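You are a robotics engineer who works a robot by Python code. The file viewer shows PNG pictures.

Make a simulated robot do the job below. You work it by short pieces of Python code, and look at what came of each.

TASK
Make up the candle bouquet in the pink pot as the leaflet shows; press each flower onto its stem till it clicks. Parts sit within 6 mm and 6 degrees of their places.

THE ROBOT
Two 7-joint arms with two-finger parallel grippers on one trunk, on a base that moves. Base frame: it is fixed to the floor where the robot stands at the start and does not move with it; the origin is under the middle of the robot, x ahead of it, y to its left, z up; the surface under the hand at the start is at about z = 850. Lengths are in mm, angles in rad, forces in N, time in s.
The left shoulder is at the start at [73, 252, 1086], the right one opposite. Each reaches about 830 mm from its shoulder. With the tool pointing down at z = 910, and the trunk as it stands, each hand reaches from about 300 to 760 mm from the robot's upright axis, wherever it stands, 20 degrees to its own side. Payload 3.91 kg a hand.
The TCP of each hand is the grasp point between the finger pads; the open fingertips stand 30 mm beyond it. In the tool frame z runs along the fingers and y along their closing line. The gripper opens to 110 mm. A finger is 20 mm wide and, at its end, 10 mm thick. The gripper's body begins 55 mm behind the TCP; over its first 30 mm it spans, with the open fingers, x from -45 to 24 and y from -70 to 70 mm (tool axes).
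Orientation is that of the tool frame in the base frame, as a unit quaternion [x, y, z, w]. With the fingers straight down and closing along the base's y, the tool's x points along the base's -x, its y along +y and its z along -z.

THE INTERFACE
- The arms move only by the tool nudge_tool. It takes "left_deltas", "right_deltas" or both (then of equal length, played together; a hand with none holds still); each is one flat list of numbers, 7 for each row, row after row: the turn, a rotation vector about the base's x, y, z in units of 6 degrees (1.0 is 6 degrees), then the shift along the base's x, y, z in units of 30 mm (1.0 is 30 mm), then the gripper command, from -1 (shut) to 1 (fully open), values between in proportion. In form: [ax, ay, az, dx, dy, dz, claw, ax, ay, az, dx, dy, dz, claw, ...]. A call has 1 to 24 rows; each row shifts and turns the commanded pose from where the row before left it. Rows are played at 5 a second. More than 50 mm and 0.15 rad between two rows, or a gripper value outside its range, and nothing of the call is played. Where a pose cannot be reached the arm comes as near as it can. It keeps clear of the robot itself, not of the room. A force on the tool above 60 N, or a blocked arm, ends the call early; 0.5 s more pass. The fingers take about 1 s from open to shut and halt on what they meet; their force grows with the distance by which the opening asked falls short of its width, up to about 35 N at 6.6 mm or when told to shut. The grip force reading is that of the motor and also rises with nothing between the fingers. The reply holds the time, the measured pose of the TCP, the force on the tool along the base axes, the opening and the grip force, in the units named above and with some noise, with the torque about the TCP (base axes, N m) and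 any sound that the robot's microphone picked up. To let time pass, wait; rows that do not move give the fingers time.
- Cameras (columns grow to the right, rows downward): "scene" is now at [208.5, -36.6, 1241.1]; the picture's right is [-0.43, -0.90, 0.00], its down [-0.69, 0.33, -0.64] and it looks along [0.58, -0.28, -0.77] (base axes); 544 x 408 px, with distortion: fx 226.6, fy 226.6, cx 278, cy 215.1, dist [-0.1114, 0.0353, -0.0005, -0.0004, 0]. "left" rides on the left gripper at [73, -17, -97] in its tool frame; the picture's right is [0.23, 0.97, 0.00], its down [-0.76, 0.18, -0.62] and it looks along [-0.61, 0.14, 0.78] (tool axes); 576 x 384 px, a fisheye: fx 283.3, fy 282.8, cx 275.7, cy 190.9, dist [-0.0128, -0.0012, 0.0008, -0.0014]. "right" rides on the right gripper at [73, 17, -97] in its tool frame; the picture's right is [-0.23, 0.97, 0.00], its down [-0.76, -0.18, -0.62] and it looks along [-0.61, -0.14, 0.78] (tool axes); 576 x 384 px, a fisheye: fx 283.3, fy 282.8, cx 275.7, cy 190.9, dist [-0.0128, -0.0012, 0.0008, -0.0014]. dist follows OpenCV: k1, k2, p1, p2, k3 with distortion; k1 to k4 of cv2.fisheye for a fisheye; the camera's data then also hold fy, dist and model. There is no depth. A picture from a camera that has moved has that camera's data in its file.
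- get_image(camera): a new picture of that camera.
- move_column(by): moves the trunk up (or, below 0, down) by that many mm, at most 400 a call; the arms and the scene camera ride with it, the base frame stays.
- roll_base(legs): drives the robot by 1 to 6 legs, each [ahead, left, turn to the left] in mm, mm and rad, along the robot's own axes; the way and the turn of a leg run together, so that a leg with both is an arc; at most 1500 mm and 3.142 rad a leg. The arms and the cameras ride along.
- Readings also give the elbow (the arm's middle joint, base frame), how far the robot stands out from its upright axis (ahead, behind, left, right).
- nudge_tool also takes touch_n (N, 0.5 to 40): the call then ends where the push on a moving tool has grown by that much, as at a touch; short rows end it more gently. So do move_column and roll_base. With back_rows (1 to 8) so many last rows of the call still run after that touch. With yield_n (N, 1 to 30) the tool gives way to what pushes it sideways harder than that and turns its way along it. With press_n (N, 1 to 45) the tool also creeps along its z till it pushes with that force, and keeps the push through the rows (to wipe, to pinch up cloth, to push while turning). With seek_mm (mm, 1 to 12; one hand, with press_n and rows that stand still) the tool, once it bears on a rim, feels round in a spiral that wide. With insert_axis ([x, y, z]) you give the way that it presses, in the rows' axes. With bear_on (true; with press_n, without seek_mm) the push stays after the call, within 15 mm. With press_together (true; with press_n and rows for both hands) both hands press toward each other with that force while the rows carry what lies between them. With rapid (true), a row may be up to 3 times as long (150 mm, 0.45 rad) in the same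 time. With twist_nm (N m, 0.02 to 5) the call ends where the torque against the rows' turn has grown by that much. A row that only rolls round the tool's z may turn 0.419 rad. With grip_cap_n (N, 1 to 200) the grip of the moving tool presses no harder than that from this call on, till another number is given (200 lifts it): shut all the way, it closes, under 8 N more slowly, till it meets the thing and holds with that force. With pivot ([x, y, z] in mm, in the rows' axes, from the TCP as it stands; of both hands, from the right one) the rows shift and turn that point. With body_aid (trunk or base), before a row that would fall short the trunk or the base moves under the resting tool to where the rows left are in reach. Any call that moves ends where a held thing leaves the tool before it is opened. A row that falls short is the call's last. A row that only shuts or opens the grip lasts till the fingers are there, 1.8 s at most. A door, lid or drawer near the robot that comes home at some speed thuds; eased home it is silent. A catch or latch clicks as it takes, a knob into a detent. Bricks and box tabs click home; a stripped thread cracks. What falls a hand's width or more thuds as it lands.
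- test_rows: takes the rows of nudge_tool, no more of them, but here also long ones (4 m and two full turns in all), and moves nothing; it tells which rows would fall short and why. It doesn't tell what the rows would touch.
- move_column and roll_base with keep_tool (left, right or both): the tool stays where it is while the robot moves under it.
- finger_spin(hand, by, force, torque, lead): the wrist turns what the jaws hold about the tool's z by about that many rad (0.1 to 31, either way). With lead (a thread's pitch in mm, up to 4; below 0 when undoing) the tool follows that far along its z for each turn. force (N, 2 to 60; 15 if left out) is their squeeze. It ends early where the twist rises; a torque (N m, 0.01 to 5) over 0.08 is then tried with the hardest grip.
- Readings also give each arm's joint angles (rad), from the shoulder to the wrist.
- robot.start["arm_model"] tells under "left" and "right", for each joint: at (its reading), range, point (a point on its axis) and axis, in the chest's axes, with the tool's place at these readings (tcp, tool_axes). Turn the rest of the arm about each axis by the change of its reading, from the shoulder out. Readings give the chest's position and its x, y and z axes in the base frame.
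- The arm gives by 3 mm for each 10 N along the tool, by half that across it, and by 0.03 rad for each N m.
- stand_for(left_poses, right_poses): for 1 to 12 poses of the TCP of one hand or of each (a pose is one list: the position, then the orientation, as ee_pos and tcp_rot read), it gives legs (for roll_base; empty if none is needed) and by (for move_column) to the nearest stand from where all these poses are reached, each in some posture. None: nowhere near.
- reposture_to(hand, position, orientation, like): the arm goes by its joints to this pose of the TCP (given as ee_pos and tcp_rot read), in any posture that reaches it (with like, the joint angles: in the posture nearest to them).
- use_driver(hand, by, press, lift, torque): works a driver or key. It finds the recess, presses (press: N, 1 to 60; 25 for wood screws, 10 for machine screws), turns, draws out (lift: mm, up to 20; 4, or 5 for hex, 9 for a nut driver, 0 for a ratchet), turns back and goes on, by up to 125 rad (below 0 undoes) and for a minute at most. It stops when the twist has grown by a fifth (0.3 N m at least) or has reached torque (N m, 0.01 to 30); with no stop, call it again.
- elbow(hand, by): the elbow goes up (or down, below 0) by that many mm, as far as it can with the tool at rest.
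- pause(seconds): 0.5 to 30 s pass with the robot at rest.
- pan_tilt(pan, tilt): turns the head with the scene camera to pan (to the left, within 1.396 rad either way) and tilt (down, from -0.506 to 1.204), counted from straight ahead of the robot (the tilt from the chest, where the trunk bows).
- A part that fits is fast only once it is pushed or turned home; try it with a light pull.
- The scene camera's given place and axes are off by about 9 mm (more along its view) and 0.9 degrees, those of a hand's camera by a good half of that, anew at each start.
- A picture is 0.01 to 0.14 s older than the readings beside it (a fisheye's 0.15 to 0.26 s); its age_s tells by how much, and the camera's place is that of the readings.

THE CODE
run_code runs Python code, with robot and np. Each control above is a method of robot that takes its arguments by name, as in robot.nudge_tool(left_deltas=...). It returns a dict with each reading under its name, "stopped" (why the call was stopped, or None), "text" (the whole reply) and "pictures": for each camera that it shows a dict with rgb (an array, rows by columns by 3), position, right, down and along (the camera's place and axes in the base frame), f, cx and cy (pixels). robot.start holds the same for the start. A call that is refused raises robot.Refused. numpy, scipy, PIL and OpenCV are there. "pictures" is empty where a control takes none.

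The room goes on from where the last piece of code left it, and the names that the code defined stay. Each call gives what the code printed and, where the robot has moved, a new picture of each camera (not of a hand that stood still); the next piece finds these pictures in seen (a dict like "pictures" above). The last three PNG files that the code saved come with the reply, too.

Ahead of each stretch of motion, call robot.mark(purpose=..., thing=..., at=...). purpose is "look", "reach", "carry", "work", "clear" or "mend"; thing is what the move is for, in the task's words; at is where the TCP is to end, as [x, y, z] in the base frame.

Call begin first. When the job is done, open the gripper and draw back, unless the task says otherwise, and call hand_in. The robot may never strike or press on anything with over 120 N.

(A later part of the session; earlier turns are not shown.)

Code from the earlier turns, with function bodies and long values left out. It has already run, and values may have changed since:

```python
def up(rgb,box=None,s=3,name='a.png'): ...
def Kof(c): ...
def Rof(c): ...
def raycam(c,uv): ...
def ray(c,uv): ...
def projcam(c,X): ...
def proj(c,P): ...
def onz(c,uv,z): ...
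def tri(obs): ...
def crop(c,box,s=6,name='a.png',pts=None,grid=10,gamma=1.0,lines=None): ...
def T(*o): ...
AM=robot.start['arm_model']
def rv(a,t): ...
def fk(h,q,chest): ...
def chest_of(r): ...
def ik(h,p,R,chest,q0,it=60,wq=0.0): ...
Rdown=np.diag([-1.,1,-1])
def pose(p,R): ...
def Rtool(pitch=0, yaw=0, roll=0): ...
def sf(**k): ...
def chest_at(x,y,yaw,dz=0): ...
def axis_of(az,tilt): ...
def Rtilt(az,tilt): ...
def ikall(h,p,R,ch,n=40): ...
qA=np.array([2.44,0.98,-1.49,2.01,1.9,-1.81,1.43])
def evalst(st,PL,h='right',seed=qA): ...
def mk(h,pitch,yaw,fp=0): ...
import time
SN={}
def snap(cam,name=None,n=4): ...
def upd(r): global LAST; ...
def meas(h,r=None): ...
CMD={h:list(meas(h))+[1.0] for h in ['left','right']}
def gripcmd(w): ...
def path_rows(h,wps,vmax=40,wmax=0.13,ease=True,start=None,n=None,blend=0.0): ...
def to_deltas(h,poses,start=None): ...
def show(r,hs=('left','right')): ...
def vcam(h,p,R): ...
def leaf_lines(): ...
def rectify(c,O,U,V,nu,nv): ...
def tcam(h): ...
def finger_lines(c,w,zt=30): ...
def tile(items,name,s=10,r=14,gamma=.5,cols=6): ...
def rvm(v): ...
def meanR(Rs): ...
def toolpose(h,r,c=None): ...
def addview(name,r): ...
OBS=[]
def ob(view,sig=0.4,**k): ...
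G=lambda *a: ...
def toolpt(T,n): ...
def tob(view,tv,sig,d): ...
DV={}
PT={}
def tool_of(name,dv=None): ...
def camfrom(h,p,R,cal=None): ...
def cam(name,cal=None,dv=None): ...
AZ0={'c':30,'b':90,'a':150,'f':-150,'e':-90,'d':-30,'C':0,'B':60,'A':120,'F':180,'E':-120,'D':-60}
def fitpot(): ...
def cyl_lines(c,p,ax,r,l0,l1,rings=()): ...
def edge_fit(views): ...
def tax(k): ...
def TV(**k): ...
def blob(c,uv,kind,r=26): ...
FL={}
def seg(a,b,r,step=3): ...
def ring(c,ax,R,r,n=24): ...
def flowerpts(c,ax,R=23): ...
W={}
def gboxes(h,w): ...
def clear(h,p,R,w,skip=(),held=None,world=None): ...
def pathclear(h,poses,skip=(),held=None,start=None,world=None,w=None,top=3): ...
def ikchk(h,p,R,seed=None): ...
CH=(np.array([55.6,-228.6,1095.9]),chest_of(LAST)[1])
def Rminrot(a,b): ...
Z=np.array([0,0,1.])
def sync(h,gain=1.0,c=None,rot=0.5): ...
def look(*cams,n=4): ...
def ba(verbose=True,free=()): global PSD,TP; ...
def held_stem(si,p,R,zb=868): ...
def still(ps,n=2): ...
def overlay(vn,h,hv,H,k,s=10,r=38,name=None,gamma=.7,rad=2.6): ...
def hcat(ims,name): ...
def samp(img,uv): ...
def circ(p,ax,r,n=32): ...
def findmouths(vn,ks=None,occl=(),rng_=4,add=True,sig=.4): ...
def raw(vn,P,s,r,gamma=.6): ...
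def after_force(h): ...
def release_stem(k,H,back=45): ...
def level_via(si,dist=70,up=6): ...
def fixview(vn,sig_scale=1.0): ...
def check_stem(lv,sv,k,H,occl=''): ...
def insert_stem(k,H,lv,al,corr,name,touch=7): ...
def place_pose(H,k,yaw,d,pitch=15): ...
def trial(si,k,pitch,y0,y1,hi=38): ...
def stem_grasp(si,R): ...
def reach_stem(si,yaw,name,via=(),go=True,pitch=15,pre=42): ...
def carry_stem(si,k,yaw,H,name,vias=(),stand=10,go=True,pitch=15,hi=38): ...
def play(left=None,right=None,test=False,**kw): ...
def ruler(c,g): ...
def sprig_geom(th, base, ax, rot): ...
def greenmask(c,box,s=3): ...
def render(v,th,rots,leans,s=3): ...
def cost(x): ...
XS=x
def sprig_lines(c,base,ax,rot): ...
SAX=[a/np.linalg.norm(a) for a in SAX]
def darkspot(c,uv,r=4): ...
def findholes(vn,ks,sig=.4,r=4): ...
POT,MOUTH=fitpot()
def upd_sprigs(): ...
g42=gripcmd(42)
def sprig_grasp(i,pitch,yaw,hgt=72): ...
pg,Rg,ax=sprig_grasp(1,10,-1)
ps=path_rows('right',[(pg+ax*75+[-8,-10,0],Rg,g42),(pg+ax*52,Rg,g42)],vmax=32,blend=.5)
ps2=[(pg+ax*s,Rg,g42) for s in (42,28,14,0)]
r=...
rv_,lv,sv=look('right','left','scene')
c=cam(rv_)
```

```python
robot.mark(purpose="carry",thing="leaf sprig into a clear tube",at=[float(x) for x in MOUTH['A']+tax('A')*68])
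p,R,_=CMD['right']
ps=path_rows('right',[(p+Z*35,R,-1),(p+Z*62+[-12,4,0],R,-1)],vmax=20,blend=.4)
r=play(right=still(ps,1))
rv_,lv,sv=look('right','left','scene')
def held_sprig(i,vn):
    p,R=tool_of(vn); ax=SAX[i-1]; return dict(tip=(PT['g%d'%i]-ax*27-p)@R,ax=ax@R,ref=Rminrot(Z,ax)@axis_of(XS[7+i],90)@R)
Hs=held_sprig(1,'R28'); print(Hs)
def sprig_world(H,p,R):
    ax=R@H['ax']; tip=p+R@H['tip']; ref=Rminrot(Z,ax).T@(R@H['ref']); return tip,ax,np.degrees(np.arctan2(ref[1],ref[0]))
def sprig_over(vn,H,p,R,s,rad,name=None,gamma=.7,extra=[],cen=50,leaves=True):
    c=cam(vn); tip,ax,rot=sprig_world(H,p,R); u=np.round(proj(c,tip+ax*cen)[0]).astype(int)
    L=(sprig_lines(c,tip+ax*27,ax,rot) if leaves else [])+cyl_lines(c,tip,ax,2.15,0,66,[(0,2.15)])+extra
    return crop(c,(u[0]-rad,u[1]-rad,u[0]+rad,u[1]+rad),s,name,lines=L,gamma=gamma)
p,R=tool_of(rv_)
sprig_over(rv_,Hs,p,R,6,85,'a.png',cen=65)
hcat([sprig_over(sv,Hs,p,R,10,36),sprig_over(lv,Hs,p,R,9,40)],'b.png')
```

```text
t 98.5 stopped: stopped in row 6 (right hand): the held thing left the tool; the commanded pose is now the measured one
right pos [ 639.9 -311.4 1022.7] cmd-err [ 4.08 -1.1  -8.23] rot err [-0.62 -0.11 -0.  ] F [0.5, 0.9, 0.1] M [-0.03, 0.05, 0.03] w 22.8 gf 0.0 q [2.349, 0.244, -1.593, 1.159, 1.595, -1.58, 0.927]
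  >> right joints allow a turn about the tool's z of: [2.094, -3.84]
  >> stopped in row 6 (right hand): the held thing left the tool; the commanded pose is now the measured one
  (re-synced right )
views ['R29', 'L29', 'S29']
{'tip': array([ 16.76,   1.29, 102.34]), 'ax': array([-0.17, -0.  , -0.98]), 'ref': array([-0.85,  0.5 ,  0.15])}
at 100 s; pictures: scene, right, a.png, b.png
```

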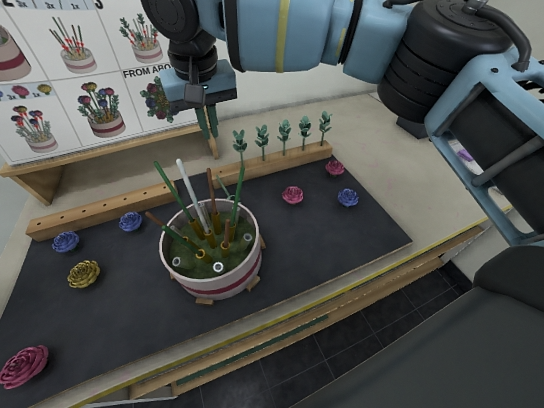

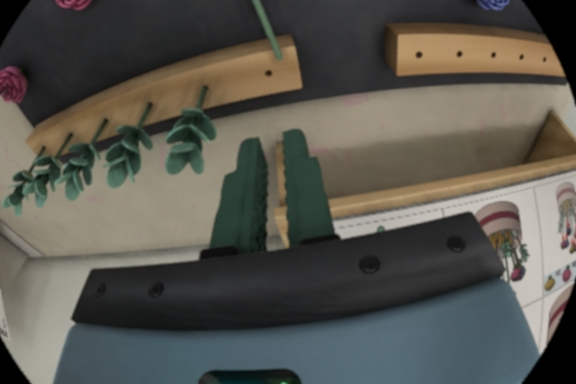

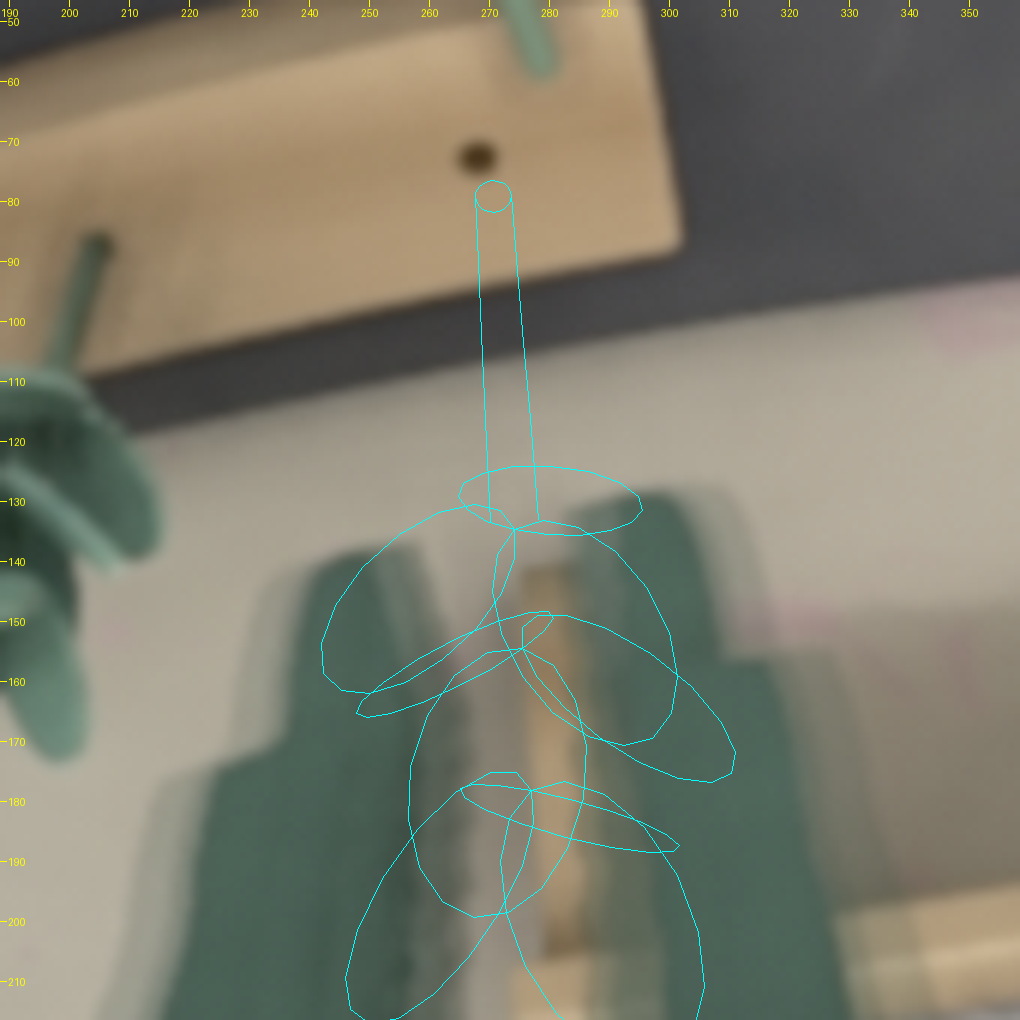

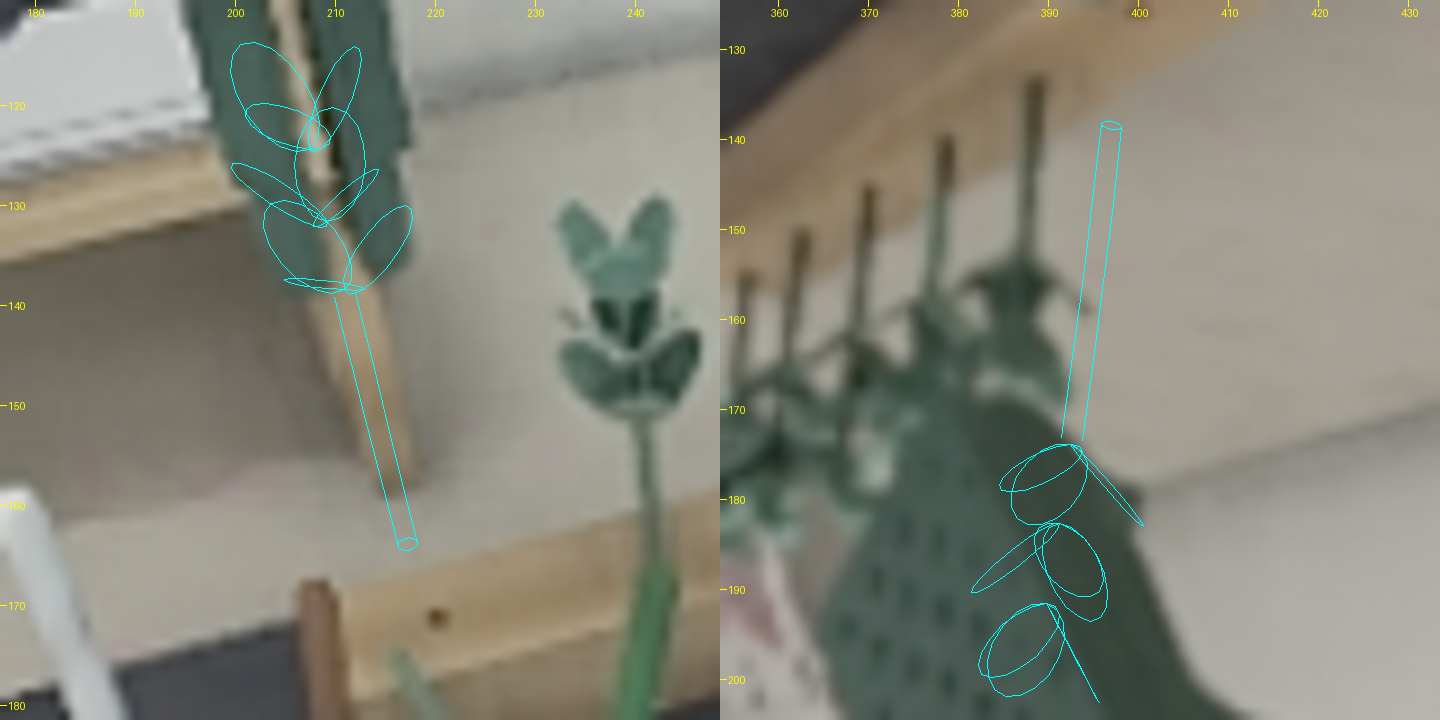

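```python
rv_,lv,sv=look('right','left','scene')
print(SN[rv_]['position'],SN['R29']['position'])
crop(cam(sv),(190,150,270,230),12,'a.png',gamma=.7)
crop(cam(lv),(310,60,440,170),9,'b.png',gamma=.6)
crop(cam(rv_),(200,0,330,110),8,'c.png',gamma=.7)
```

```text
views ['R30', 'L30', 'S30']
[ 549.8 -292.3 1101.7] [ 549.88 -292.32 1101.72]
at 100 s; pictures: a.png, b.png, c.png
```

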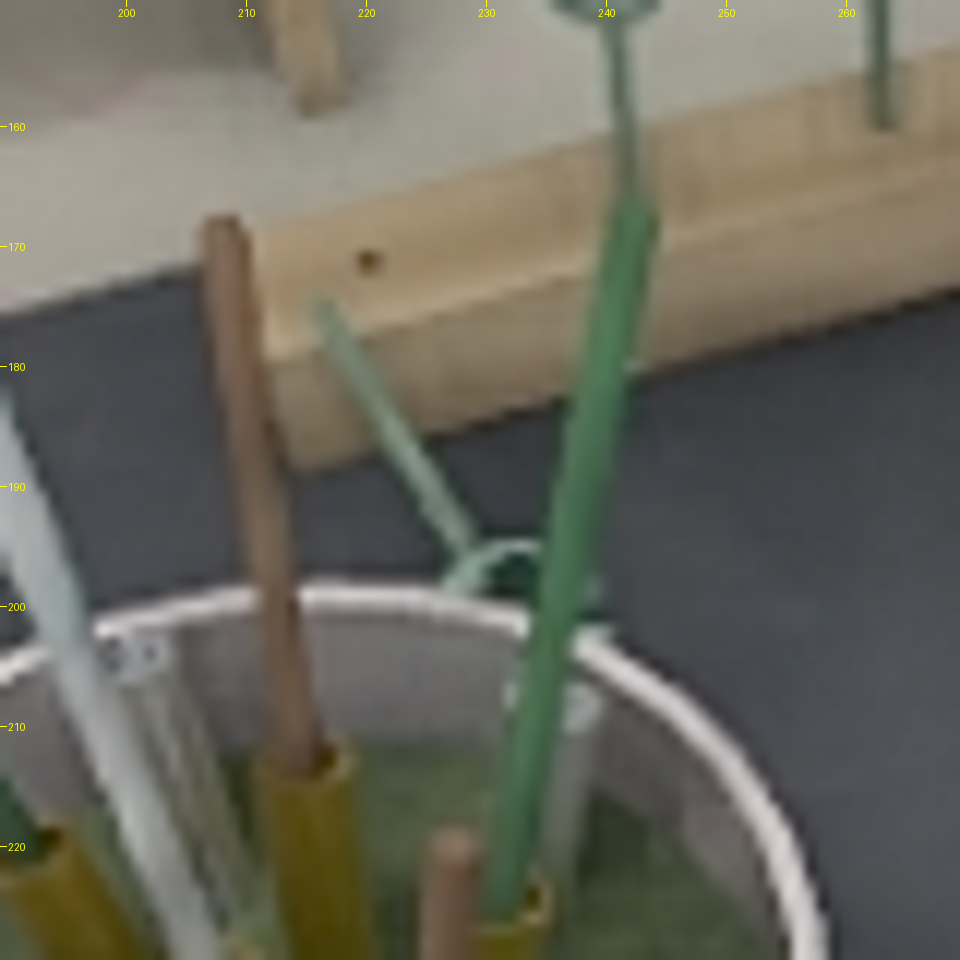

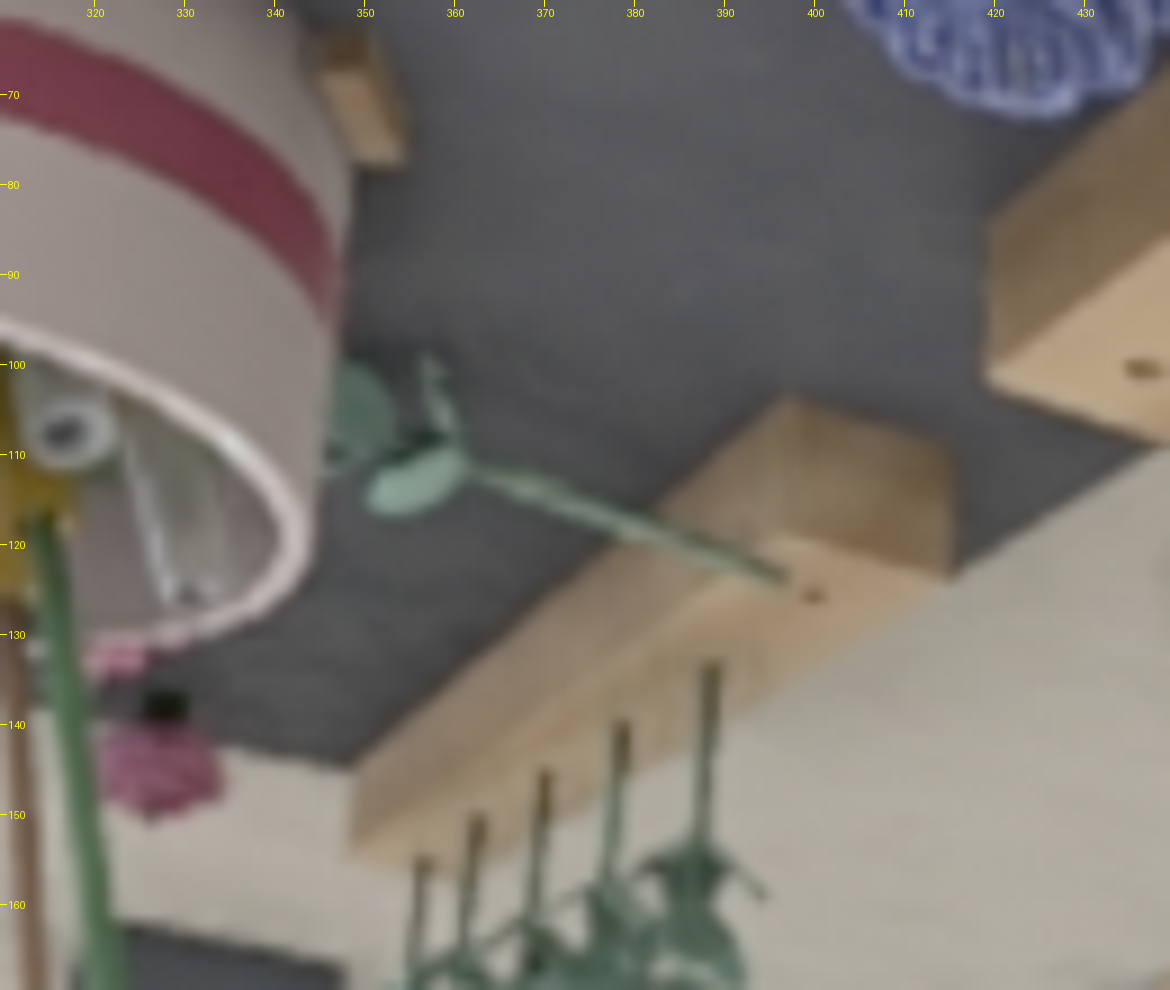

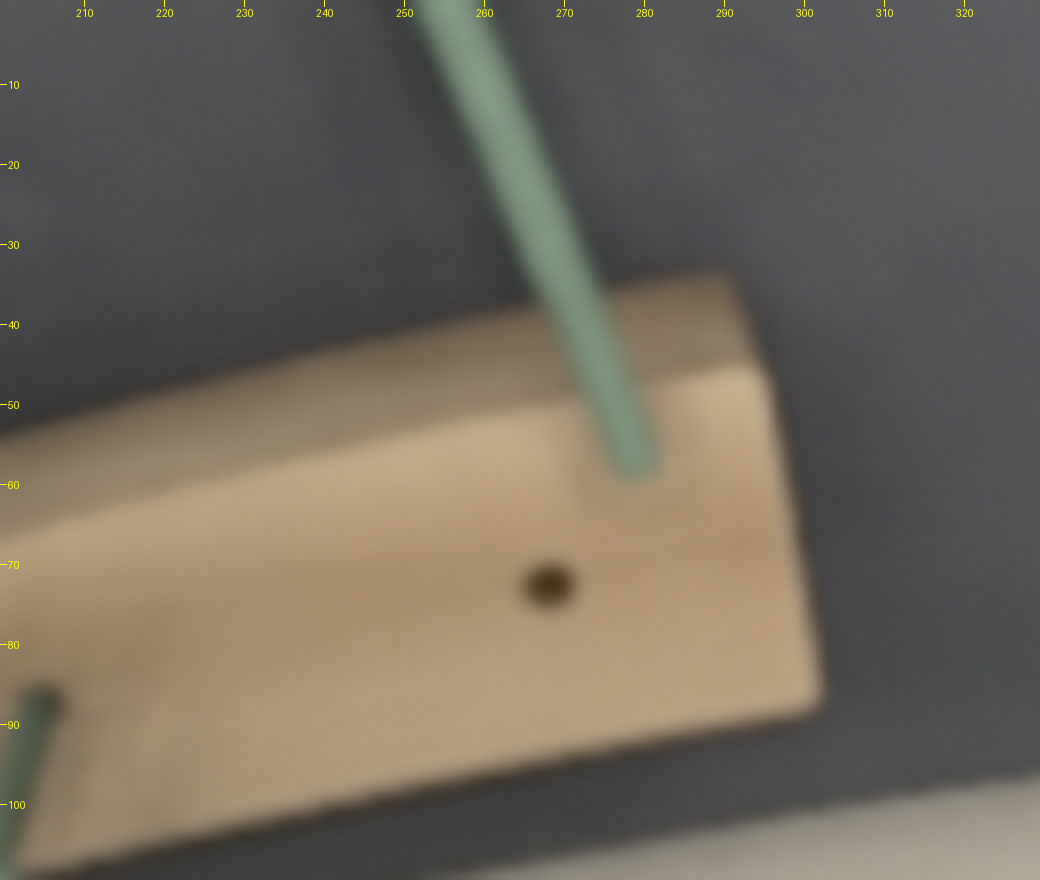

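```python
findholes('R30',['g1','s4','s5','s6','s7']); findholes('L30',['g1','s4','s5','s6','s7'],r=3); findholes('S30',['g1','s2','s3','s4','s5','s6'],r=3); findmouths('S30',ks='AEF')
ob('L30',.5,A=(269.3,98.7),B=(317,107.8))
for v in ['R30','L30','S30']: print(fixview(v))
ftip,e=TV(S30=(216,174.5),L30=(396.5,123.8),R30=(279,58)); froot,e2=TV(S30=(229,196.5),L30=(361,111.3)); print(ftip,e,froot,e2,np.linalg.norm(ftip-froot))
# stalk axis from the planes through its images
def plane(vn,a,b):
    c=cam(vn); d=ray(c,[a,b]); n=np.cross(d[0],d[1]); return n/np.linalg.norm(n),c['position']
pl=[plane('S30',(216,174.5),(228,194.5)),plane('L30',(396.5,123.8),(364,112.2)),plane('R30',(279,58),(256,1))]
fax=np.linalg.svd(np.array([p[0] for p in pl]))[2][-1]; fax*=np.sign(fax@(froot-ftip)); print(fax,[(ftip-p[1])@p[0] for p in pl],[fax@p[0] for p in pl])
def gboxes(h,w):
    s=-1 if h=='left' else 1; bw=max(62,w/2+20)
    B={'tip+':([-10,w/2,0],[10,w/2+10,30]),'tip-':([-10,-w/2-10,0],[10,-w/2,30]),'fin+':([-10,w/2,-55],[10,w/2+18,0]),'fin-':([-10,-w/2-18,-55],[10,-w/2,0]),
       'body':([-45,-bw,-85],[24,bw,-55]),'upper':([-48,-66,-125],[40,66,-85]),'wrist':([-45,-45,-190],[45,45,-125]),'cam':([55,s*17-18,-135],[98,s*17+18,-82]),'brk':([40,s*17-12,-175],[92,s*17+12,-125])}
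    return {k:(np.array(a,float),np.array(b,float)) for k,(a,b) in B.items()}
def linkclear(h,q,skip=(),world=None,ch=None):
    world=W if world is None else world; _,_,pts,_=fk(h,q,ch or CH); out=[]
    for nm,a,b,r in [('fore',pts[3],pts[5],58),('upperarm',pts[1],pts[3],62)]:
        for n,X in world.items():
            if n in skip: continue
            t=np.clip((X[:,:3]-a)@(b-a)/((b-a)@(b-a)),0,1); out.append((float((np.linalg.norm(X[:,:3]-a-t[:,None]*(b-a),axis=1)-X[:,3]-r).min()),n,nm))
        out.append((float(min(a[2],b[2])-r-866),'mat',nm))
    out.sort(); return out
GH,GZ=50.,23.
def stalk_pose(tip,a,u,phi=60,s=1,h=None):
    u=u-(u@a)*a; u=u/np.linalg.norm(u); f=np.radians(phi)
    z=-(np.cos(f)*a+np.sin(f)*u); x=s*(np.sin(f)*a-np.cos(f)*u); R=np.array([x,np.cross(z,x),z]).T
    return tip+a*(GH if h is None else h)-z*GZ,R
def tube_u(k,psi): return Rminrot(Z,tax(k))@axis_of(AZ0[k]+POT[3]+psi,90)
def sprig_pts(tip,ax,rot=None):
    if rot is None: return np.r_[seg(tip,tip+ax*99,2.2),*[ring(tip+ax*hh,ax,rr,1,14) for hh,rr in [(74,9),(81,17),(99,15.5),(117,14)]]]
    X=np.concatenate(sprig_geom(XS[:8],tip+ax*27,ax,rot)); return np.r_[seg(tip,tip+ax*99,2.2),np.c_[X,np.full(len(X),1.)]]
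W['sprig1']=sprig_pts(ftip,fax)
W['racks']=np.concatenate([seg(PT[a]+[dx,e,dz],PT[b]+[dx,-e,dz],2,4) for a,b,e in [('s1','s7',19),('g1','g6',23)] for dx,dz in [(-18,-2),(0,-2),(18,-2),(-18,-15),(18,-15)]])
W['pot']=np.concatenate([ring(np.r_[POT[:2],z],[0,0,1],78,2,120) for z in (938,925,910,895,880)])
for k in MOUTH: W['tube'+k]=np.r_[ring(MOUTH[k]-tax(k)*1,tax(k),6,1,12),seg(MOUTH[k]-tax(k)*8,MOUTH[k]-tax(k)*40,7)]
def best_ik(h,p,R,seeds):
    lo,hi=np.array(AM[h]['range']).T; best=None
    for s in seeds:
        q,ep,er=ik(h,p,R,CH,s,it=45,wq=.15)
        if ep<1 and er<.5 and q[1]<1.5:
            m=np.minimum(q-lo,hi-q).min()
            if best is None or m>best[0]: best=(m,q)
    return best
seedsN=[np.array([2.2,.6,-1.2,1.6,q5,-1.2,q7]) for q5 in (0,1.6) for q7 in (-2.2,0,2.2)]
for h in ['left','right']:
    for k in 'ABCDEF':
        for psi in [-60,-45,-25,0,25,45,60]:
            az=(AZ0[k]+psi+180)%360-180
            if (h=='left' and not(az>=30 or az<=-170)) or (h=='right' and not(az<=-30 or az>=150)): continue
            p,R=stalk_pose(MOUTH[k]-tax(k)*35,tax(k),tube_u(k,psi)); b=best_ik(h,p,R,seedsN)
            if b is None: print(h,k,psi,'no ik'); continue
            cl=clear(h,p,R,12,skip=['tube'+k,'sprig1']); print(h,k,psi,'az',az,'m %.2f'%b[0],b[1],[(round(float(c[0])),c[1],c[2]) for c in cl[:2]],'link %.0f %s'%linkclear(h,b[1])[0][:2])
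```

```text
R30 {'g1': (0.5, 1.8), 's4': (-1.1, 1.4), 's5': (-1.1, 1.7), 's6': (-1.1, 2.0), 's7': (-0.8, 1.9)}
L30 {'g1': (-3.1, -2.0), 's4': (-0.1, -0.5), 's5': (0.1, -0.4), 's6': (0.1, -0.5), 's7': (-0.1, -0.5)}
S30 {'g1': (0.2, 0.2), 's2': (0.5, 0.1), 's3': (0.3, 0.1), 's4': (0.1, 0.0), 's5': (-0.0, 0.0), 's6': (0.0, -0.1)}
S30 shift [0. 0.] {'A': (0.0, -0.0), 'E': (0.2, 0.1), 'F': (0.0, 0.0)}
[-2.08  0.22  0.73  0.03  0.02  0.04]
[ 0.2  -0.31  0.18 -0.06 -0.03  0.03]
[-0.08 -0.03  0.12  0.02 -0.02  0.02]
[ 639.05 -302.25  895.78] [0.28 0.16 0.74] [ 571.   -309.69  884.37] [0.22 0.26] 69.40519094394851
[-0.98 -0.11 -0.16] [np.float64(-0.24998537027009782), np.float64(-0.27795082376998853), np.float64(0.42523257319058644)] [np.float64(0.0035896287325551395), np.float64(-0.0005249318954201323), np.float64(-0.0033020808208237868)]
left A -60 az 60 m 0.66 [ 2.05  0.83 -1.68  1.86 -0.36  0.94 -1.86] [(3, 'pot', 'tip+'), (16, 'pot', 'tip-')] link 63 yel
left A -45 az 75 m 0.49 [ 2.04  0.94 -1.73  2.02 -0.29  0.66 -1.83] [(4, 'pot', 'tip+'), (14, 'pot', 'tip-')] link 61 yel
left A -25 az 95 m 0.28 [ 2.38  0.96 -2.21  2.24 -2.4  -0.32  0.46] [(7, 'pot', 'tip+'), (12, 'pot', 'tip-')] link 37 pink1
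left A 0 az 120 m 0.03 [ 1.94  1.06 -1.8   2.48 -0.38 -0.37 -1.48] [(10, 'pot', 'tip+'), (10, 'pot', 'tip-')] link 55 pink1
left A 25 no ik
left A 45 no ik
left A 60 no ik
left B -25 az 35 m 0.18 [ 1.98  0.31 -1.64  0.95 -0.26  1.83 -1.94] [(7, 'pot', 'tip+'), (12, 'pot', 'tip-')] link 44 racks
left B 0 az 60 m 0.68 [ 2.    0.59 -1.69  1.36 -0.15  1.33 -1.74] [(10, 'pot', 'tip+'), (10, 'pot', 'tip-')] link 30 blue1
left B 25 az 85 m 0.74 [ 2.09  0.8  -1.83  1.73 -0.04  0.8  -1.61] [(7, 'pot', 'tip-'), (12, 'pot', 'tip+')] link 42 yel
left B 45 az 105 m 0.51 [ 1.35  0.8  -0.86  2.   -1.22  0.73 -0.48] [(4, 'pot', 'tip-'), (14, 'pot', 'tip+')] link 1 mat
left B 60 az 120 m 0.34 [ 2.32  0.92 -2.04  2.18  2.45  0.02  2.56] [(3, 'pot', 'tip-'), (16, 'pot', 'tip+')] link 72 pink1
left C 45 az 45 m 0.08 [ 2.03  0.01 -1.77  0.53 -0.18  1.93 -1.57] [(4, 'pot', 'tip-'), (14, 'pot', 'tip+')] link 30 leaflet
left C 60 az 60 m 0.31 [ 1.74  0.2  -1.    0.99  2.28 -1.7   2.07] [(3, 'pot', 'tip-'), (16, 'pot', 'tip+')] link 21 pink1
left E -60 az -180 m 0.04 [ 2.56 -0.36 -1.95  2.07  0.97 -1.94 -0.96] [(3, 'pot', 'tip+'), (16, 'pot', 'tip-')] link 66 stema
left F -60 no ik
left F -45 no ik
left F -25 no ik
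left F 0 az -180 m 0.12 [ 0.73 -0.06 -1.28  2.39 -1.12 -1.62 -2.49] [(10, 'pot', 'tip+'), (10, 'pot', 'tip-')] link -165 mat
right A 45 az 165 m 0.01 [ 0.84 -0.39 -1.18  1.93 -1.34 -1.87 -2.64] [(4, 'pot', 'tip-'), (14, 'pot', 'tip+')] link -123 mat
right A 60 az -180 m 0.07 [ 2.6  -0.33 -1.98  2.11  1.04 -1.94 -0.89] [(3, 'pot', 'tip-'), (16, 'pot', 'tip+')] link 71 stema
right C -60 az -60 m 0.37 [ 1.71  0.34 -0.98  1.13  2.3  -1.64  2.11] [(-1, 'sprig2', 'wrist'), (-1, 'sprig3', 'wrist')] link -19 sprig3
right C -45 az -45 m 0.21 [ 2.05  0.21 -1.76  0.78 -0.18  1.8  -1.54] [(-2, 'sprig2', 'wrist'), (-1, 'sprig3', 'wrist')] link -27 sprig2
right D -60 az -120 m 0.27 [ 2.29  1.05 -2.    2.24  0.7  -0.05 -2.02] [(3, 'pot', 'tip+'), (16, 'pot', 'tip-')] link 80 blue3
right D -45 az -105 m 0.44 [ 2.24  1.02 -1.98  2.07  0.05  0.32 -1.52] [(4, 'pot', 'tip+'), (14, 'pot', 'tip-')] link 52 blue3
right D -25 az -85 m 0.70 [ 2.09  0.93 -1.82  1.81 -0.06  0.76 -1.6 ] [(7, 'pot', 'tip+'), (12, 'pot', 'tip-')] link 44 blue3
right D 0 az -60 m 0.72 [ 2.    0.72 -1.69  1.46 -0.15  1.28 -1.74] [(5, 'sprig4', 'wrist'), (10, 'pot', 'tip+')] link -6 sprig4
right D 25 az -35 m 0.25 [ 1.98  0.46 -1.63  1.1  -0.25  1.76 -1.93] [(-2, 'sprig3', 'wrist'), (-1, 'sprig2', 'wrist')] link -40 sprig3
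right E -60 no ik
right E -45 no ik
right E -25 no ik
right E 0 no ik
right E 25 az -95 m 0.21 [ 2.07  1.16 -1.86  2.3   0.02  0.22 -2.02] [(7, 'pot', 'tip-'), (12, 'pot', 'tip+')] link 62 blue3
right E 45 az -75 m 0.42 [ 2.14  1.04 -1.86  2.09 -0.2   0.62 -1.92] [(4, 'pot', 'tip-'), (14, 'pot', 'tip+')] link 52 blue3
right E 60 az -60 m 0.58 [ 2.25  0.92 -1.95  1.93 -0.18  0.87 -2.03] [(3, 'pot', 'tip-'), (16, 'pot', 'tip+')] link 70 blue3
right F -25 az 155 m 0.07 [ 0.51 -0.33 -1.17  2.16 -1.59 -1.6  -2.29] [(7, 'pot', 'tip+'), (12, 'pot', 'tip-')] link -149 mat
right F 0 az -180 m 0.09 [ 0.66 -0.05 -1.23  2.43 -1.19 -1.58 -2.52] [(10, 'pot', 'tip+'), (10, 'pot', 'tip-')] link -170 mat
right F 25 no ik
right F 45 no ik
right F 60 no ik
at 100 s; pictures: none, as the robot has not moved
```

```python
GH,GZ,PHI=44.5,26.5,42
seedsN=[np.array([2.3,.6,-1.4,1.6,q5,-1.3,q7]) for q5,q7 in ((1.6,.9),(1.6,-1),(.5,.5),(1.0,2.0))]
# clearance of the closed and open fingers to the leaves, any azimuth
for w in (4,16):
    print(w,[round(float(clear('right',*stalk_pose(np.array([0,0,1500.]),Z,axis_of(a,90),PHI,-1),w,world={'l':sprig_pts(np.array([0,0,1500.]),Z,0)[35:]})[0][0]),1) for a in range(0,121,20)])
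p,R=stalk_pose(np.zeros(3),Z,axis_of(0,90),PHI,-1); print('lowest corner',(p+R@[10,0,30]),'upper corner',p+R@[-10,0,30])
for h in ['left','right']:
    for k in 'ABCDEF':
        for psi in [-100,-80,-60,-40,-20,0,20,40,60,80,100]:
            az=(AZ0[k]+psi+180)%360-180
            if (h=='left' and (k in 'DE' or not(az>=50 or az<=-150))) or (h=='right' and not(az<=-50 or az>=130)): continue
            p,R=stalk_pose(MOUTH[k]-tax(k)*35,tax(k),tube_u(k,psi),PHI,-1); b=best_ik(h,p,R,seedsN)
            if b is None: print(h,k,psi,'no ik'); continue
            cl=clear(h,p,R,12,skip=['tube'+k,'sprig1']); print(h,k,psi,'az',az,'m %.2f'%b[0],b[1],[(round(float(c[0])),c[1],c[2]) for c in cl[:3]],'link %.0f %s'%linkclear(h,b[1])[0][:2])
```

```text
4 [1.2, 0.9, 0.9, 1.1, 0.9, 0.9, 1.2]
16 [2.3, 2.6, 2.7, 2.3, 2.7, 2.6, 2.3]
lowest corner [ 5.09  0.   35.21] upper corner [-9.77  0.   48.59]
left A -60 az 60 m 0.52 [ 1.72  0.79 -1.12  1.99  2.06 -1.11 -1.22] [(0, 'pot', 'tip-'), (15, 'pot', 'tip+'), (15, 'tubeb', 'tip+')] link 75 mat
left A -40 az 80 m 0.34 [ 1.72  0.92 -1.19  2.17  1.92 -0.81 -0.86] [(1, 'pot', 'tip-'), (11, 'pot', 'tip+'), (18, 'tubeb', 'tip+')] link 83 mat
left A -20 az 100 m 0.17 [ 1.77  1.01 -1.32  2.35  1.49 -0.57 -0.22] [(3, 'pot', 'tip-'), (9, 'pot', 'tip+'), (18, 'stemb', 'tip+')] link 90 pink1
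left A 0 az 120 m 0.01 [ 1.92  1.01 -1.53  2.5   0.76 -0.6   0.76] [(6, 'pot', 'tip+'), (6, 'pot', 'tip-'), (20, 'stema', 'tip-')] link 104 pink1
left A 20 no ik
left A 40 no ik
left A 60 no ik
left A 80 az -160 m 0.05 [ 2.27  0.3  -1.66  2.46  0.89 -1.87  2.56] [(-3, 'stema', 'body'), (-1, 'pot', 'tip+'), (11, 'stema', 'fin-')] link 84 stema
left B 0 az 60 m 0.48 [ 1.67  0.5  -0.97  1.45  2.21 -1.53 -1.22] [(6, 'pot', 'tip+'), (6, 'pot', 'tip-'), (20, 'stemb', 'tip-')] link 44 mat
left B 20 az 80 m 0.75 [ 1.61  0.64 -0.95  1.68  2.11 -1.26 -0.86] [(3, 'pot', 'tip+'), (9, 'pot', 'tip-'), (17, 'stemb', 'tip-')] link 38 mat
left B 40 az 100 m 0.61 [ 1.7   0.79 -1.13  1.9   1.99 -0.94 -0.46] [(0, 'pot', 'tip+'), (11, 'pot', 'tip-'), (18, 'stemb', 'tip-')] link 71 mat
left B 60 az 120 m 0.43 [ 1.89  0.87 -1.34  2.08  1.68 -0.74  0.16] [(0, 'pot', 'tip+'), (15, 'pot', 'tip-'), (15, 'tubeb', 'tip-')] link 107 pink1
left B 80 az 140 m 0.31 [ 1.94  0.83 -1.36  2.21  1.27 -0.88  0.85] [(-1, 'pot', 'tip+'), (11, 'stemb', 'fin-'), (15, 'tubeb', 'tip-')] link 105 stemb
left B 100 az 160 m 0.26 [ 2.    0.72 -1.36  2.26  1.09 -1.17  1.35] [(0, 'pot', 'tip+'), (3, 'stemb', 'fin-'), (10, 'stemb', 'tip-')] link 81 stema
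left C 60 az 60 m 0.24 [ 1.91  0.17 -1.16  0.96  2.18 -1.77 -1.08] [(0, 'pot', 'tip+'), (12, 'stemc', 'body'), (15, 'pot', 'tip-')] link 67 pink1
left C 80 az 80 m 0.48 [ 1.87  0.32 -1.13  1.28  2.06 -1.52 -0.67] [(-3, 'stemc', 'body'), (-1, 'pot', 'tip+'), (11, 'stemc', 'fin-')] link 68 pink1
left C 100 az 100 m 0.68 [ 1.91  0.42 -1.2   1.53  1.91 -1.32 -0.24] [(-3, 'stemc', 'body'), (0, 'pot', 'tip+'), (2, 'stemc', 'fin-')] link 72 stemc
left F -100 az 80 m 0.17 [ 2.12  0.68 -1.49  2.35  1.38 -0.92 -0.18] [(-3, 'stema', 'body'), (0, 'pot', 'tip-'), (3, 'stema', 'fin+')] link 71 stema
left F -80 az 100 m 0.02 [ 2.08  0.67 -1.51  2.5   0.93 -1.01  0.43] [(-3, 'stema', 'body'), (0, 'pot', 'tip-'), (12, 'stema', 'fin+')] link 87 stema
left F -60 no ik
left F -40 no ik
left F -20 no ik
left F 0 az -180 m 0.05 [ 2.5  -0.13 -1.88  2.41  0.9  -1.95  2.49] [(6, 'pot', 'tip+'), (6, 'pot', 'tip-'), (21, 'stema', 'tip+')] link 86 stema
left F 20 az -160 m 0.04 [ 2.57 -0.25 -1.87  2.24  1.19 -1.96  2.8 ] [(3, 'pot', 'tip+'), (9, 'pot', 'tip-'), (18, 'stemf', 'tip-')] link 83 stema
right A 20 no ik
right A 40 az 160 m 0.04 [ 2.6  -0.36 -1.9   1.83  1.42 -1.92  2.35] [(0, 'pot', 'tip+'), (11, 'pot', 'tip-'), (18, 'stema', 'tip-')] link 63 stema
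right A 60 az -180 m 0.18 [ 2.57 -0.22 -1.85  2.02  1.25 -1.83  2.1 ] [(0, 'pot', 'tip+'), (11, 'stema', 'body'), (15, 'pot', 'tip-')] link 67 stema
right A 80 az -160 m 0.28 [ 2.5  -0.05 -1.77  2.17  1.1  -1.73  1.76] [(-3, 'stema', 'body'), (-1, 'pot', 'tip+'), (11, 'stema', 'fin-')] link 70 stema
right A 100 az -140 m 0.26 [ 2.38  0.14 -1.67  2.25  1.03 -1.59  1.34] [(-3, 'stema', 'body'), (0, 'pot', 'tip+'), (3, 'stema', 'fin-')] link 68 stema
right B 80 az 140 m 0.02 [ 2.48 -0.38 -1.95  1.26  1.63 -1.96  2.05] [(-1, 'pot', 'tip+'), (11, 'stemb', 'fin-'), (15, 'tubeb', 'tip-')] link 28 stema
right B 100 az 160 m 0.17 [ 2.5  -0.23 -1.86  1.51  1.52 -1.83  1.87] [(0, 'pot', 'tip+'), (3, 'stemb', 'fin-'), (10, 'stemb', 'tip-')] link 33 stema
right C -100 az -100 m 0.71 [ 1.9   0.54 -1.19  1.62  1.91 -1.3  -0.2 ] [(0, 'pot', 'tip-'), (3, 'stemd', 'fin+'), (10, 'stemd', 'body')] link 79 steme
right C -80 az -80 m 0.52 [ 1.84  0.44 -1.12  1.39  2.06 -1.49 -0.62] [(0, 'pot', 'tip-'), (11, 'stemd', 'fin+'), (15, 'tubed', 'tip+')] link 61 sprig3
right C -60 az -60 m 0.28 [ 1.87  0.31 -1.14  1.11  2.19 -1.72 -1.02] [(0, 'pot', 'tip-'), (12, 'sprig3', 'brk'), (15, 'pot', 'tip+')] link 35 sprig3
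right D -100 az -160 m 0.19 [ 1.84  0.79 -1.18  2.32  1.06 -1.29  1.34] [(-3, 'steme', 'body'), (0, 'pot', 'tip-'), (2, 'steme', 'fin+')] link 73 steme
right D -80 az -140 m 0.24 [ 1.74  0.9  -1.12  2.28  1.23 -1.01  0.84] [(-3, 'steme', 'body'), (0, 'pot', 'tip-'), (11, 'steme', 'fin+')] link 87 mat
right D -60 az -120 m 0.36 [ 1.7   0.95 -1.12  2.15  1.6  -0.83  0.21] [(0, 'pot', 'tip-'), (13, 'steme', 'body'), (15, 'pot', 'tip+')] link 84 mat
right D -40 az -100 m 0.54 [ 1.59  0.88 -1.    1.98  1.94 -0.96 -0.41] [(1, 'pot', 'tip-'), (11, 'pot', 'tip+'), (18, 'steme', 'tip+')] link 59 mat
right D -20 az -80 m 0.75 [ 1.53  0.73 -0.86  1.77  2.09 -1.25 -0.82] [(3, 'pot', 'tip-'), (9, 'pot', 'tip+'), (17, 'steme', 'tip+')] link 30 mat
right D 0 az -60 m 0.52 [ 1.63  0.63 -0.95  1.54  2.23 -1.49 -1.2 ] [(6, 'pot', 'tip+'), (6, 'pot', 'tip-'), (13, 'pink2', 'cam')] link 31 sprig4
right E -100 az 140 m 0.07 [ 2.43  0.25 -1.71  2.36  1.23 -1.86  2.93] [(0, 'pot', 'tip-'), (3, 'stemf', 'fin+'), (10, 'stemf', 'body')] link 80 stema
right E -80 no ik
right E -60 no ik
right E -40 no ik
right E -20 no ik
right E 0 no ik
right E 20 az -100 m 0.10 [ 1.69  1.12 -1.24  2.41  1.45 -0.57 -0.18] [(3, 'pot', 'tip+'), (9, 'pot', 'tip-'), (18, 'steme', 'tip-')] link 97 mat
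right E 40 az -80 m 0.27 [ 2.6   0.97 -2.24  2.24 -0.45  0.37  1.65] [(0, 'pot', 'tip+'), (11, 'pot', 'tip-'), (19, 'tubee', 'tip-')] link 114 blue3
right E 60 az -60 m 0.45 [ 2.35  0.94 -1.9   2.07 -0.63  0.75  1.59] [(0, 'pot', 'tip+'), (11, 'steme', 'body'), (15, 'pot', 'tip-')] link 105 steme
right F -40 no ik
right F -20 az 160 m 0.05 [ 2.6  -0.21 -1.89  2.28  1.25 -1.96  2.88] [(3, 'pot', 'tip-'), (9, 'pot', 'tip+'), (18, 'stema', 'tip+')] link 96 stema
right F 0 az -180 m 0.04 [ 2.54 -0.11 -1.9   2.45  0.97 -1.96  2.58] [(6, 'pot', 'tip+'), (6, 'pot', 'tip-'), (21, 'stema', 'tip+')] link 105 stemf
right F 20 no ik
right F 40 no ik
right F 60 no ik
right F 80 no ik
right F 100 az -80 m 0.10 [ 1.95  0.75 -1.31  2.41  1.33 -1.06 -0.15] [(0, 'pot', 'tip+'), (4, 'stemf', 'fin-'), (10, 'stemf', 'body')] link 82 steme
at 100 s; pictures: none, as the robot has not moved
```

```python
import re
def tr(h,wps):
    return robot.test_rows(**{h+'_deltas':to_deltas(h,wps)})['text']
sh=fk('right',qA,CH)[2][1]; print(sh)
t0=time.time()
for el in [10,25,45]:
    n=np.array([np.cos(np.radians(el)),0,np.sin(np.radians(el))]); R=Rtool(70,0); row=[]
    for d in range(620,780,10):
        t=tr('right',[(sh+n*d+R[:,2]*190,R,-1)])
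        m=re.search(r'trunk moved by (-?[\d.]+)',t)
        row.append((d,'ok' if 'every' in t else m.group(1) if m else 'post' if 'another posture' in t else 'base' if 'base' in t else '?'))
    print(el,row)
print(t,time.time()-t0)
```

```text
[  72.04 -480.65 1085.66]
10 [(620, 'ok'), (630, 'ok'), (640, 'ok'), (650, 'base'), (660, 'base'), (670, 'base'), (680, 'base'), (690, 'base'), (700, 'base'), (710, 'base'), (720, 'base'), (730, 'base'), (740, 'base'), (750, 'base'), (760, 'base'), (770, 'base')]
25 [(620, 'ok'), (630, 'ok'), (640, 'ok'), (650, '50.0'), (660, 'base'), (670, 'base'), (680, 'base'), (690, '150.0'), (700, 'base'), (710, 'base'), (720, 'base'), (730, 'base'), (740, 'base'), (750, 'base'), (760, 'base'), (770, 'base')]
45 [(620, 'ok'), (630, 'ok'), (640, 'ok'), (650, '150.0'), (660, '50.0'), (670, '50.0'), (680, '100.0'), (690, '100.0'), (700, '150.0'), (710, '150.0'), (720, '150.0'), (730, '150.0'), (740, '150.0'), (750, '150.0'), (760, '150.0'), (770, '150.0')]
right hand would fall short: row 1 (row 1: the arm is stretched; short by 266.0 mm and 0.454 rad; no clear posture reaches the last pose from here; it does with the base 200.0 mm ahead and 0.0 to the left and the trunk moved by 150.0; with body_aid the robot looks for a place from which the rows are in reach) 23.01961874961853
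at 100 s; pictures: scene
```

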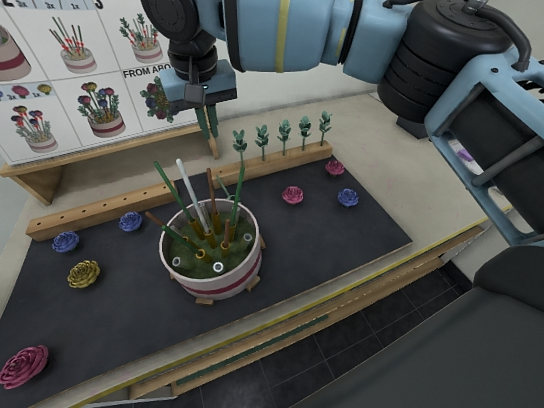

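```python
CHnow=CH
def chest_guess(y,dz,x=0):
    pitch=np.radians(30.7-dz*.1); R=rv([0,1,0],pitch); shl=np.array([72-{0:0,100:25,150:45}[dz]+x,y,1085.7+dz])
    return (shl-R@[20,0,0],R)
def evalplan(y,dz,x=0):
    global CH; CH=chest_guess(y,dz,x); out=[]
    for k,psis in [('A',[20,40,60]),('B',[60,70,80]),('C',[-60,-75]),('D',[-20,0]),('E',[0,20,40]),('F',[-20,0,20,40,60])]:
        s=k+':'
        for psi in psis:
            ms=[]
            for d in (-32,25):
                b=best_ik('right',*stalk_pose(MOUTH[k]+tax(k)*d,tax(k),tube_u(k,psi),PHI,-1),seedsN[::3]); ms.append(b[0] if b else -1)
            s+=' %d(%.2f)'%(psi,min(ms))
        out.append(s)
    s='fl:'
    for h,k,L in [('left','a',110),('left','b',81),('left','f',81),('left','o',138),('left','c',110),('right','c',110),('right','d',81),('right','e',110),('right','f',81)]:
        b=best_ik(h,MOUTH[k]+tax(k)*(L+58),Rminrot(Z,tax(k))@Rtool(0,-25 if h=='left' else 25),seedsN[:1]); s+=' %s%s(%.2f)'%(h[0],k,b[0] if b else -1)
    for h,n in [('left','blue1'),('left','blue2'),('right','pink3')]:
        b=best_ik(h,FL[n]+[0,0,18],Rdown,seedsN[:1]); s+=' %s(q4 %.2f)'%(n,b[1][3] if b else -1)
    print((x,y,dz),' | '.join(out)); print('     ',s); CH=CHnow
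for y in [-228,-160,-100]:
    for dz in [100,150]: evalplan(y,dz)
print('fallen pick')
for phi in [65,72,80,90]:
    for al in [0,15,30,45]:
        up_=Z-(Z@fax)*fax; up_/=np.linalg.norm(up_); side=np.cross(fax,up_); side*=-np.sign(side[1])
        u=np.cos(np.radians(al))*up_+np.sin(np.radians(al))*side
        GZ0=GZ; GZ=24.; p,R=stalk_pose(ftip,fax,u,phi,1,h=49); GZ=GZ0
        print(phi,al,[(round(float(c[0])),c[1],c[2]) for c in clear('right',p,R,14,skip=['sprig1'])[:4]])
```

```text
(0, -228, 100) A: 20(-1.00) 40(0.01) 60(0.12) | B: 60(-1.00) 70(-1.00) 80(-1.00) | C: -60(0.17) -75(0.40) | D: -20(0.71) 0(0.71) | E: 0(0.03) 20(0.18) 40(0.35) | F: -20(0.01) 0(0.01) 20(-1.00) 40(-1.00) 60(-1.00)
      fl: la(0.41) lb(0.56) lf(0.43) lo(0.36) lc(0.29) rc(0.14) rd(0.35) re(0.52) rf(0.34) blue1(q4 1.24) blue2(q4 1.16) pink3(q4 1.43)
(0, -228, 150) A: 20(-1.00) 40(0.01) 60(0.13) | B: 60(-1.00) 70(-1.00) 80(-1.00) | C: -60(-1.00) -75(0.38) | D: -20(0.68) 0(0.66) | E: 0(0.16) 20(0.31) 40(0.47) | F: -20(0.01) 0(0.01) 20(0.06) 40(-1.00) 60(-1.00)
      fl: la(0.43) lb(0.62) lf(0.42) lo(0.42) lc(0.34) rc(0.18) rd(0.40) re(0.59) rf(0.38) blue1(q4 1.04) blue2(q4 0.95) pink3(q4 1.26)
(0, -160, 100) A: 20(0.03) 40(0.11) 60(0.17) | B: 60(-1.00) 70(0.05) 80(0.13) | C: -60(0.13) -75(0.34) | D: -20(0.61) 0(0.33) | E: 0(0.06) 20(0.23) 40(0.39) | F: -20(0.01) 0(-1.00) 20(-1.00) 40(-1.00) 60(-1.00)
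      fl: la(0.54) lb(0.57) lf(0.23) lo(0.34) lc(0.28) rc(0.18) rd(0.34) re(0.48) rf(0.24) blue1(q4 1.21) blue2(q4 1.03) pink3(q4 1.34)
(0, -160, 150) A: 20(0.01) 40(0.06) 60(0.13) | B: 60(-1.00) 70(0.05) 80(0.13) | C: -60(0.02) -75(0.33) | D: -20(0.58) 0(0.53) | E: 0(0.19) 20(0.35) 40(0.51) | F: -20(0.01) 0(0.01) 20(-1.00) 40(-1.00) 60(-1.00)
      fl: la(0.59) lb(0.63) lf(0.22) lo(0.35) lc(0.32) rc(0.23) rd(0.39) re(0.56) rf(0.27) blue1(q4 1.01) blue2(q4 0.78) pink3(q4 1.16)
(0, -100, 100) A: 20(0.09) 40(0.11) 60(0.14) | B: 60(0.05) 70(0.12) 80(0.18) | C: -60(0.07) -75(0.28) | D: -20(0.50) 0(0.24) | E: 0(-1.00) 20(0.31) 40(0.47) | F: -20(-1.00) 0(-1.00) 20(-1.00) 40(-1.00) 60(-1.00)
      fl: la(0.43) lb(0.55) lf(0.04) lo(0.15) lc(0.13) rc(0.19) rd(0.31) re(0.44) rf(0.18) blue1(q4 1.14) blue2(q4 0.84) pink3(q4 1.22)
(0, -100, 150) A: 20(0.03) 40(0.05) 60(0.10) | B: 60(0.04) 70(0.12) 80(0.18) | C: -60(0.01) -75(0.26) | D: -20(0.48) 0(0.41) | E: 0(0.26) 20(0.43) 40(0.59) | F: -20(-1.00) 0(-1.00) 20(-1.00) 40(-1.00) 60(-1.00)
      fl: la(0.43) lb(0.54) lf(0.03) lo(0.14) lc(0.06) rc(0.24) rd(0.37) re(0.53) rf(0.22) blue1(q4 0.92) blue2(q4 0.47) pink3(q4 1.02)
fallen pick
65 0 [(-5, 'tubeD', 'cam'), (-3, 'stemd', 'upper'), (-3, 'stemd', 'wrist'), (-3, 'steme', 'brk')]
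65 15 [(-2, 'pot', 'cam'), (0, 'tubeD', 'cam'), (3, 'stemd', 'upper'), (7, 'mat', 'tip-')]
65 30 [(-2, 'pot', 'cam'), (4, 'mat', 'tip-'), (15, 'tubeD', 'cam'), (16, 'pink2', 'upper')]
65 45 [(-9, 'pink2', 'upper'), (2, 'mat', 'tip-'), (2, 'pink2', 'body'), (12, 'pot', 'cam')]
72 0 [(-3, 'stemd', 'upper'), (-3, 'stemd', 'wrist'), (-3, 'steme', 'brk'), (-3, 'steme', 'cam')]
72 15 [(0, 'pot', 'cam'), (5, 'stemd', 'upper'), (8, 'tubeD', 'cam'), (8, 'mat', 'tip-')]
72 30 [(5, 'mat', 'tip-'), (7, 'pot', 'cam'), (17, 'mat', 'tip+'), (23, 'tubeD', 'cam')]
72 45 [(-2, 'pink2', 'upper'), (3, 'mat', 'tip-'), (13, 'pink2', 'body'), (16, 'mat', 'fin-')]
80 0 [(-3, 'stemd', 'wrist'), (-3, 'steme', 'brk'), (-3, 'steme', 'cam'), (0, 'stemd', 'upper')]
80 15 [(8, 'stemd', 'upper'), (9, 'mat', 'tip-'), (15, 'mat', 'tip+'), (18, 'pot', 'cam')]
80 30 [(6, 'mat', 'tip-'), (13, 'sprig3', 'upper'), (15, 'sprig3', 'body'), (15, 'sprig2', 'body')]
80 45 [(3, 'mat', 'tip-'), (6, 'sprig3', 'upper'), (10, 'sprig3', 'body'), (11, 'pink2', 'upper')]
90 0 [(1, 'stemd', 'cam'), (7, 'stemd', 'brk'), (9, 'sprig2', 'body'), (14, 'mat', 'tip+')]
90 15 [(4, 'sprig2', 'body'), (10, 'sprig2', 'upper'), (10, 'mat', 'tip-'), (16, 'mat', 'tip+')]
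90 30 [(-1, 'sprig3', 'upper'), (1, 'sprig2', 'body'), (4, 'sprig3', 'body'), (5, 'sprig2', 'upper')]
90 45 [(-2, 'sprig3', 'upper'), (-1, 'sprig2', 'body'), (-1, 'sprig3', 'wrist'), (0, 'sprig3', 'body')]
at 100 s; pictures: none, as the robot has not moved
```

```python
for y,dz,x in [(-228,150,0),(-160,150,0),(-160,100,-60)]:
    ch=chest_guess(y,dz,x)
    for psi in [30,60]:
        for d in (-32,25):
            p,R=stalk_pose(MOUTH['F']+tax('F')*d,tax('F'),tube_u('F',psi),PHI,-1); w=p-R[:,2]*190
            sol=ikall('right',p,R,ch,14); sol=[q for q in sol if q[1]<1.5]
            print((x,y,dz),psi,d,'wrist',w,'dist %.0f'%np.linalg.norm(w-(ch[0]+ch[1]@[20,-252,0])),sol[:2])
```

```text
(0, -228, 150) 30 -32 wrist [ 201.54 -308.8  1058.78] dist 302 [array([-0.12, -0.26, -0.55,  2.35,  2.82,  1.01,  2.77]), array([-0.12, -0.27, -0.55,  2.35,  2.82,  1.01,  2.77])]
(0, -228, 150) 30 25 wrist [ 180.2  -307.95 1111.63] dist 262 [array([-0.11, -0.31, -0.66,  2.49,  2.72,  1.19,  2.76]), array([ 2.17, -0.01, -2.34,  2.49, -2.83,  1.65, -0.88])]
(0, -228, 150) 60 -32 wrist [ 248.55 -363.73 1078.65] dist 295 [array([ 1.55,  0.66, -1.9 ,  2.38,  0.06, -1.06,  1.01]), array([ 0.45,  0.4 , -0.76,  2.38,  0.22, -1.22, -0.12])]
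(0, -228, 150) 60 25 wrist [ 227.22 -362.89 1131.5 ] dist 254 []
(0, -160, 150) 30 -32 wrist [ 201.54 -308.8  1058.78] dist 269 [array([ 0.23,  0.43, -0.73,  2.47, -0.25, -1.19,  0.34]), array([ 0.67,  0.69, -1.18,  2.47,  2.85,  1.32, -2.3 ])]
(0, -160, 150) 30 25 wrist [ 180.2  -307.95 1111.63] dist 223 []
(0, -160, 150) 60 -32 wrist [ 248.55 -363.73 1078.65] dist 276 [array([ 0.74,  0.88, -1.04,  2.45, -2.85,  0.97, -2.86]), array([ 1.53,  0.93, -1.89,  2.44,  0.04, -0.88,  0.92])]
(0, -160, 150) 60 25 wrist [ 227.22 -362.89 1131.5 ] dist 231 []
(-60, -160, 100) 30 -32 wrist [ 201.54 -308.8  1058.78] dist 270 [array([ 1.66,  0.73, -1.83,  2.47,  0.  , -1.41,  1.39]), array([ 0.63,  0.48, -0.79,  2.47, -0.07, -1.38,  0.46])]
(-60, -160, 100) 30 25 wrist [ 180.2  -307.95 1111.63] dist 232 []
(-60, -160, 100) 60 -32 wrist [ 248.55 -363.73 1078.65] dist 287 [array([ 1.49,  0.95, -1.51,  2.41, -2.74,  0.89, -2.54]), array([ 1.37,  0.94, -1.38,  2.41, -2.7 ,  0.92, -2.63])]
(-60, -160, 100) 60 25 wrist [ 227.22 -362.89 1131.5 ] dist 251 []
at 100 s; pictures: none, as the robot has not moved
```

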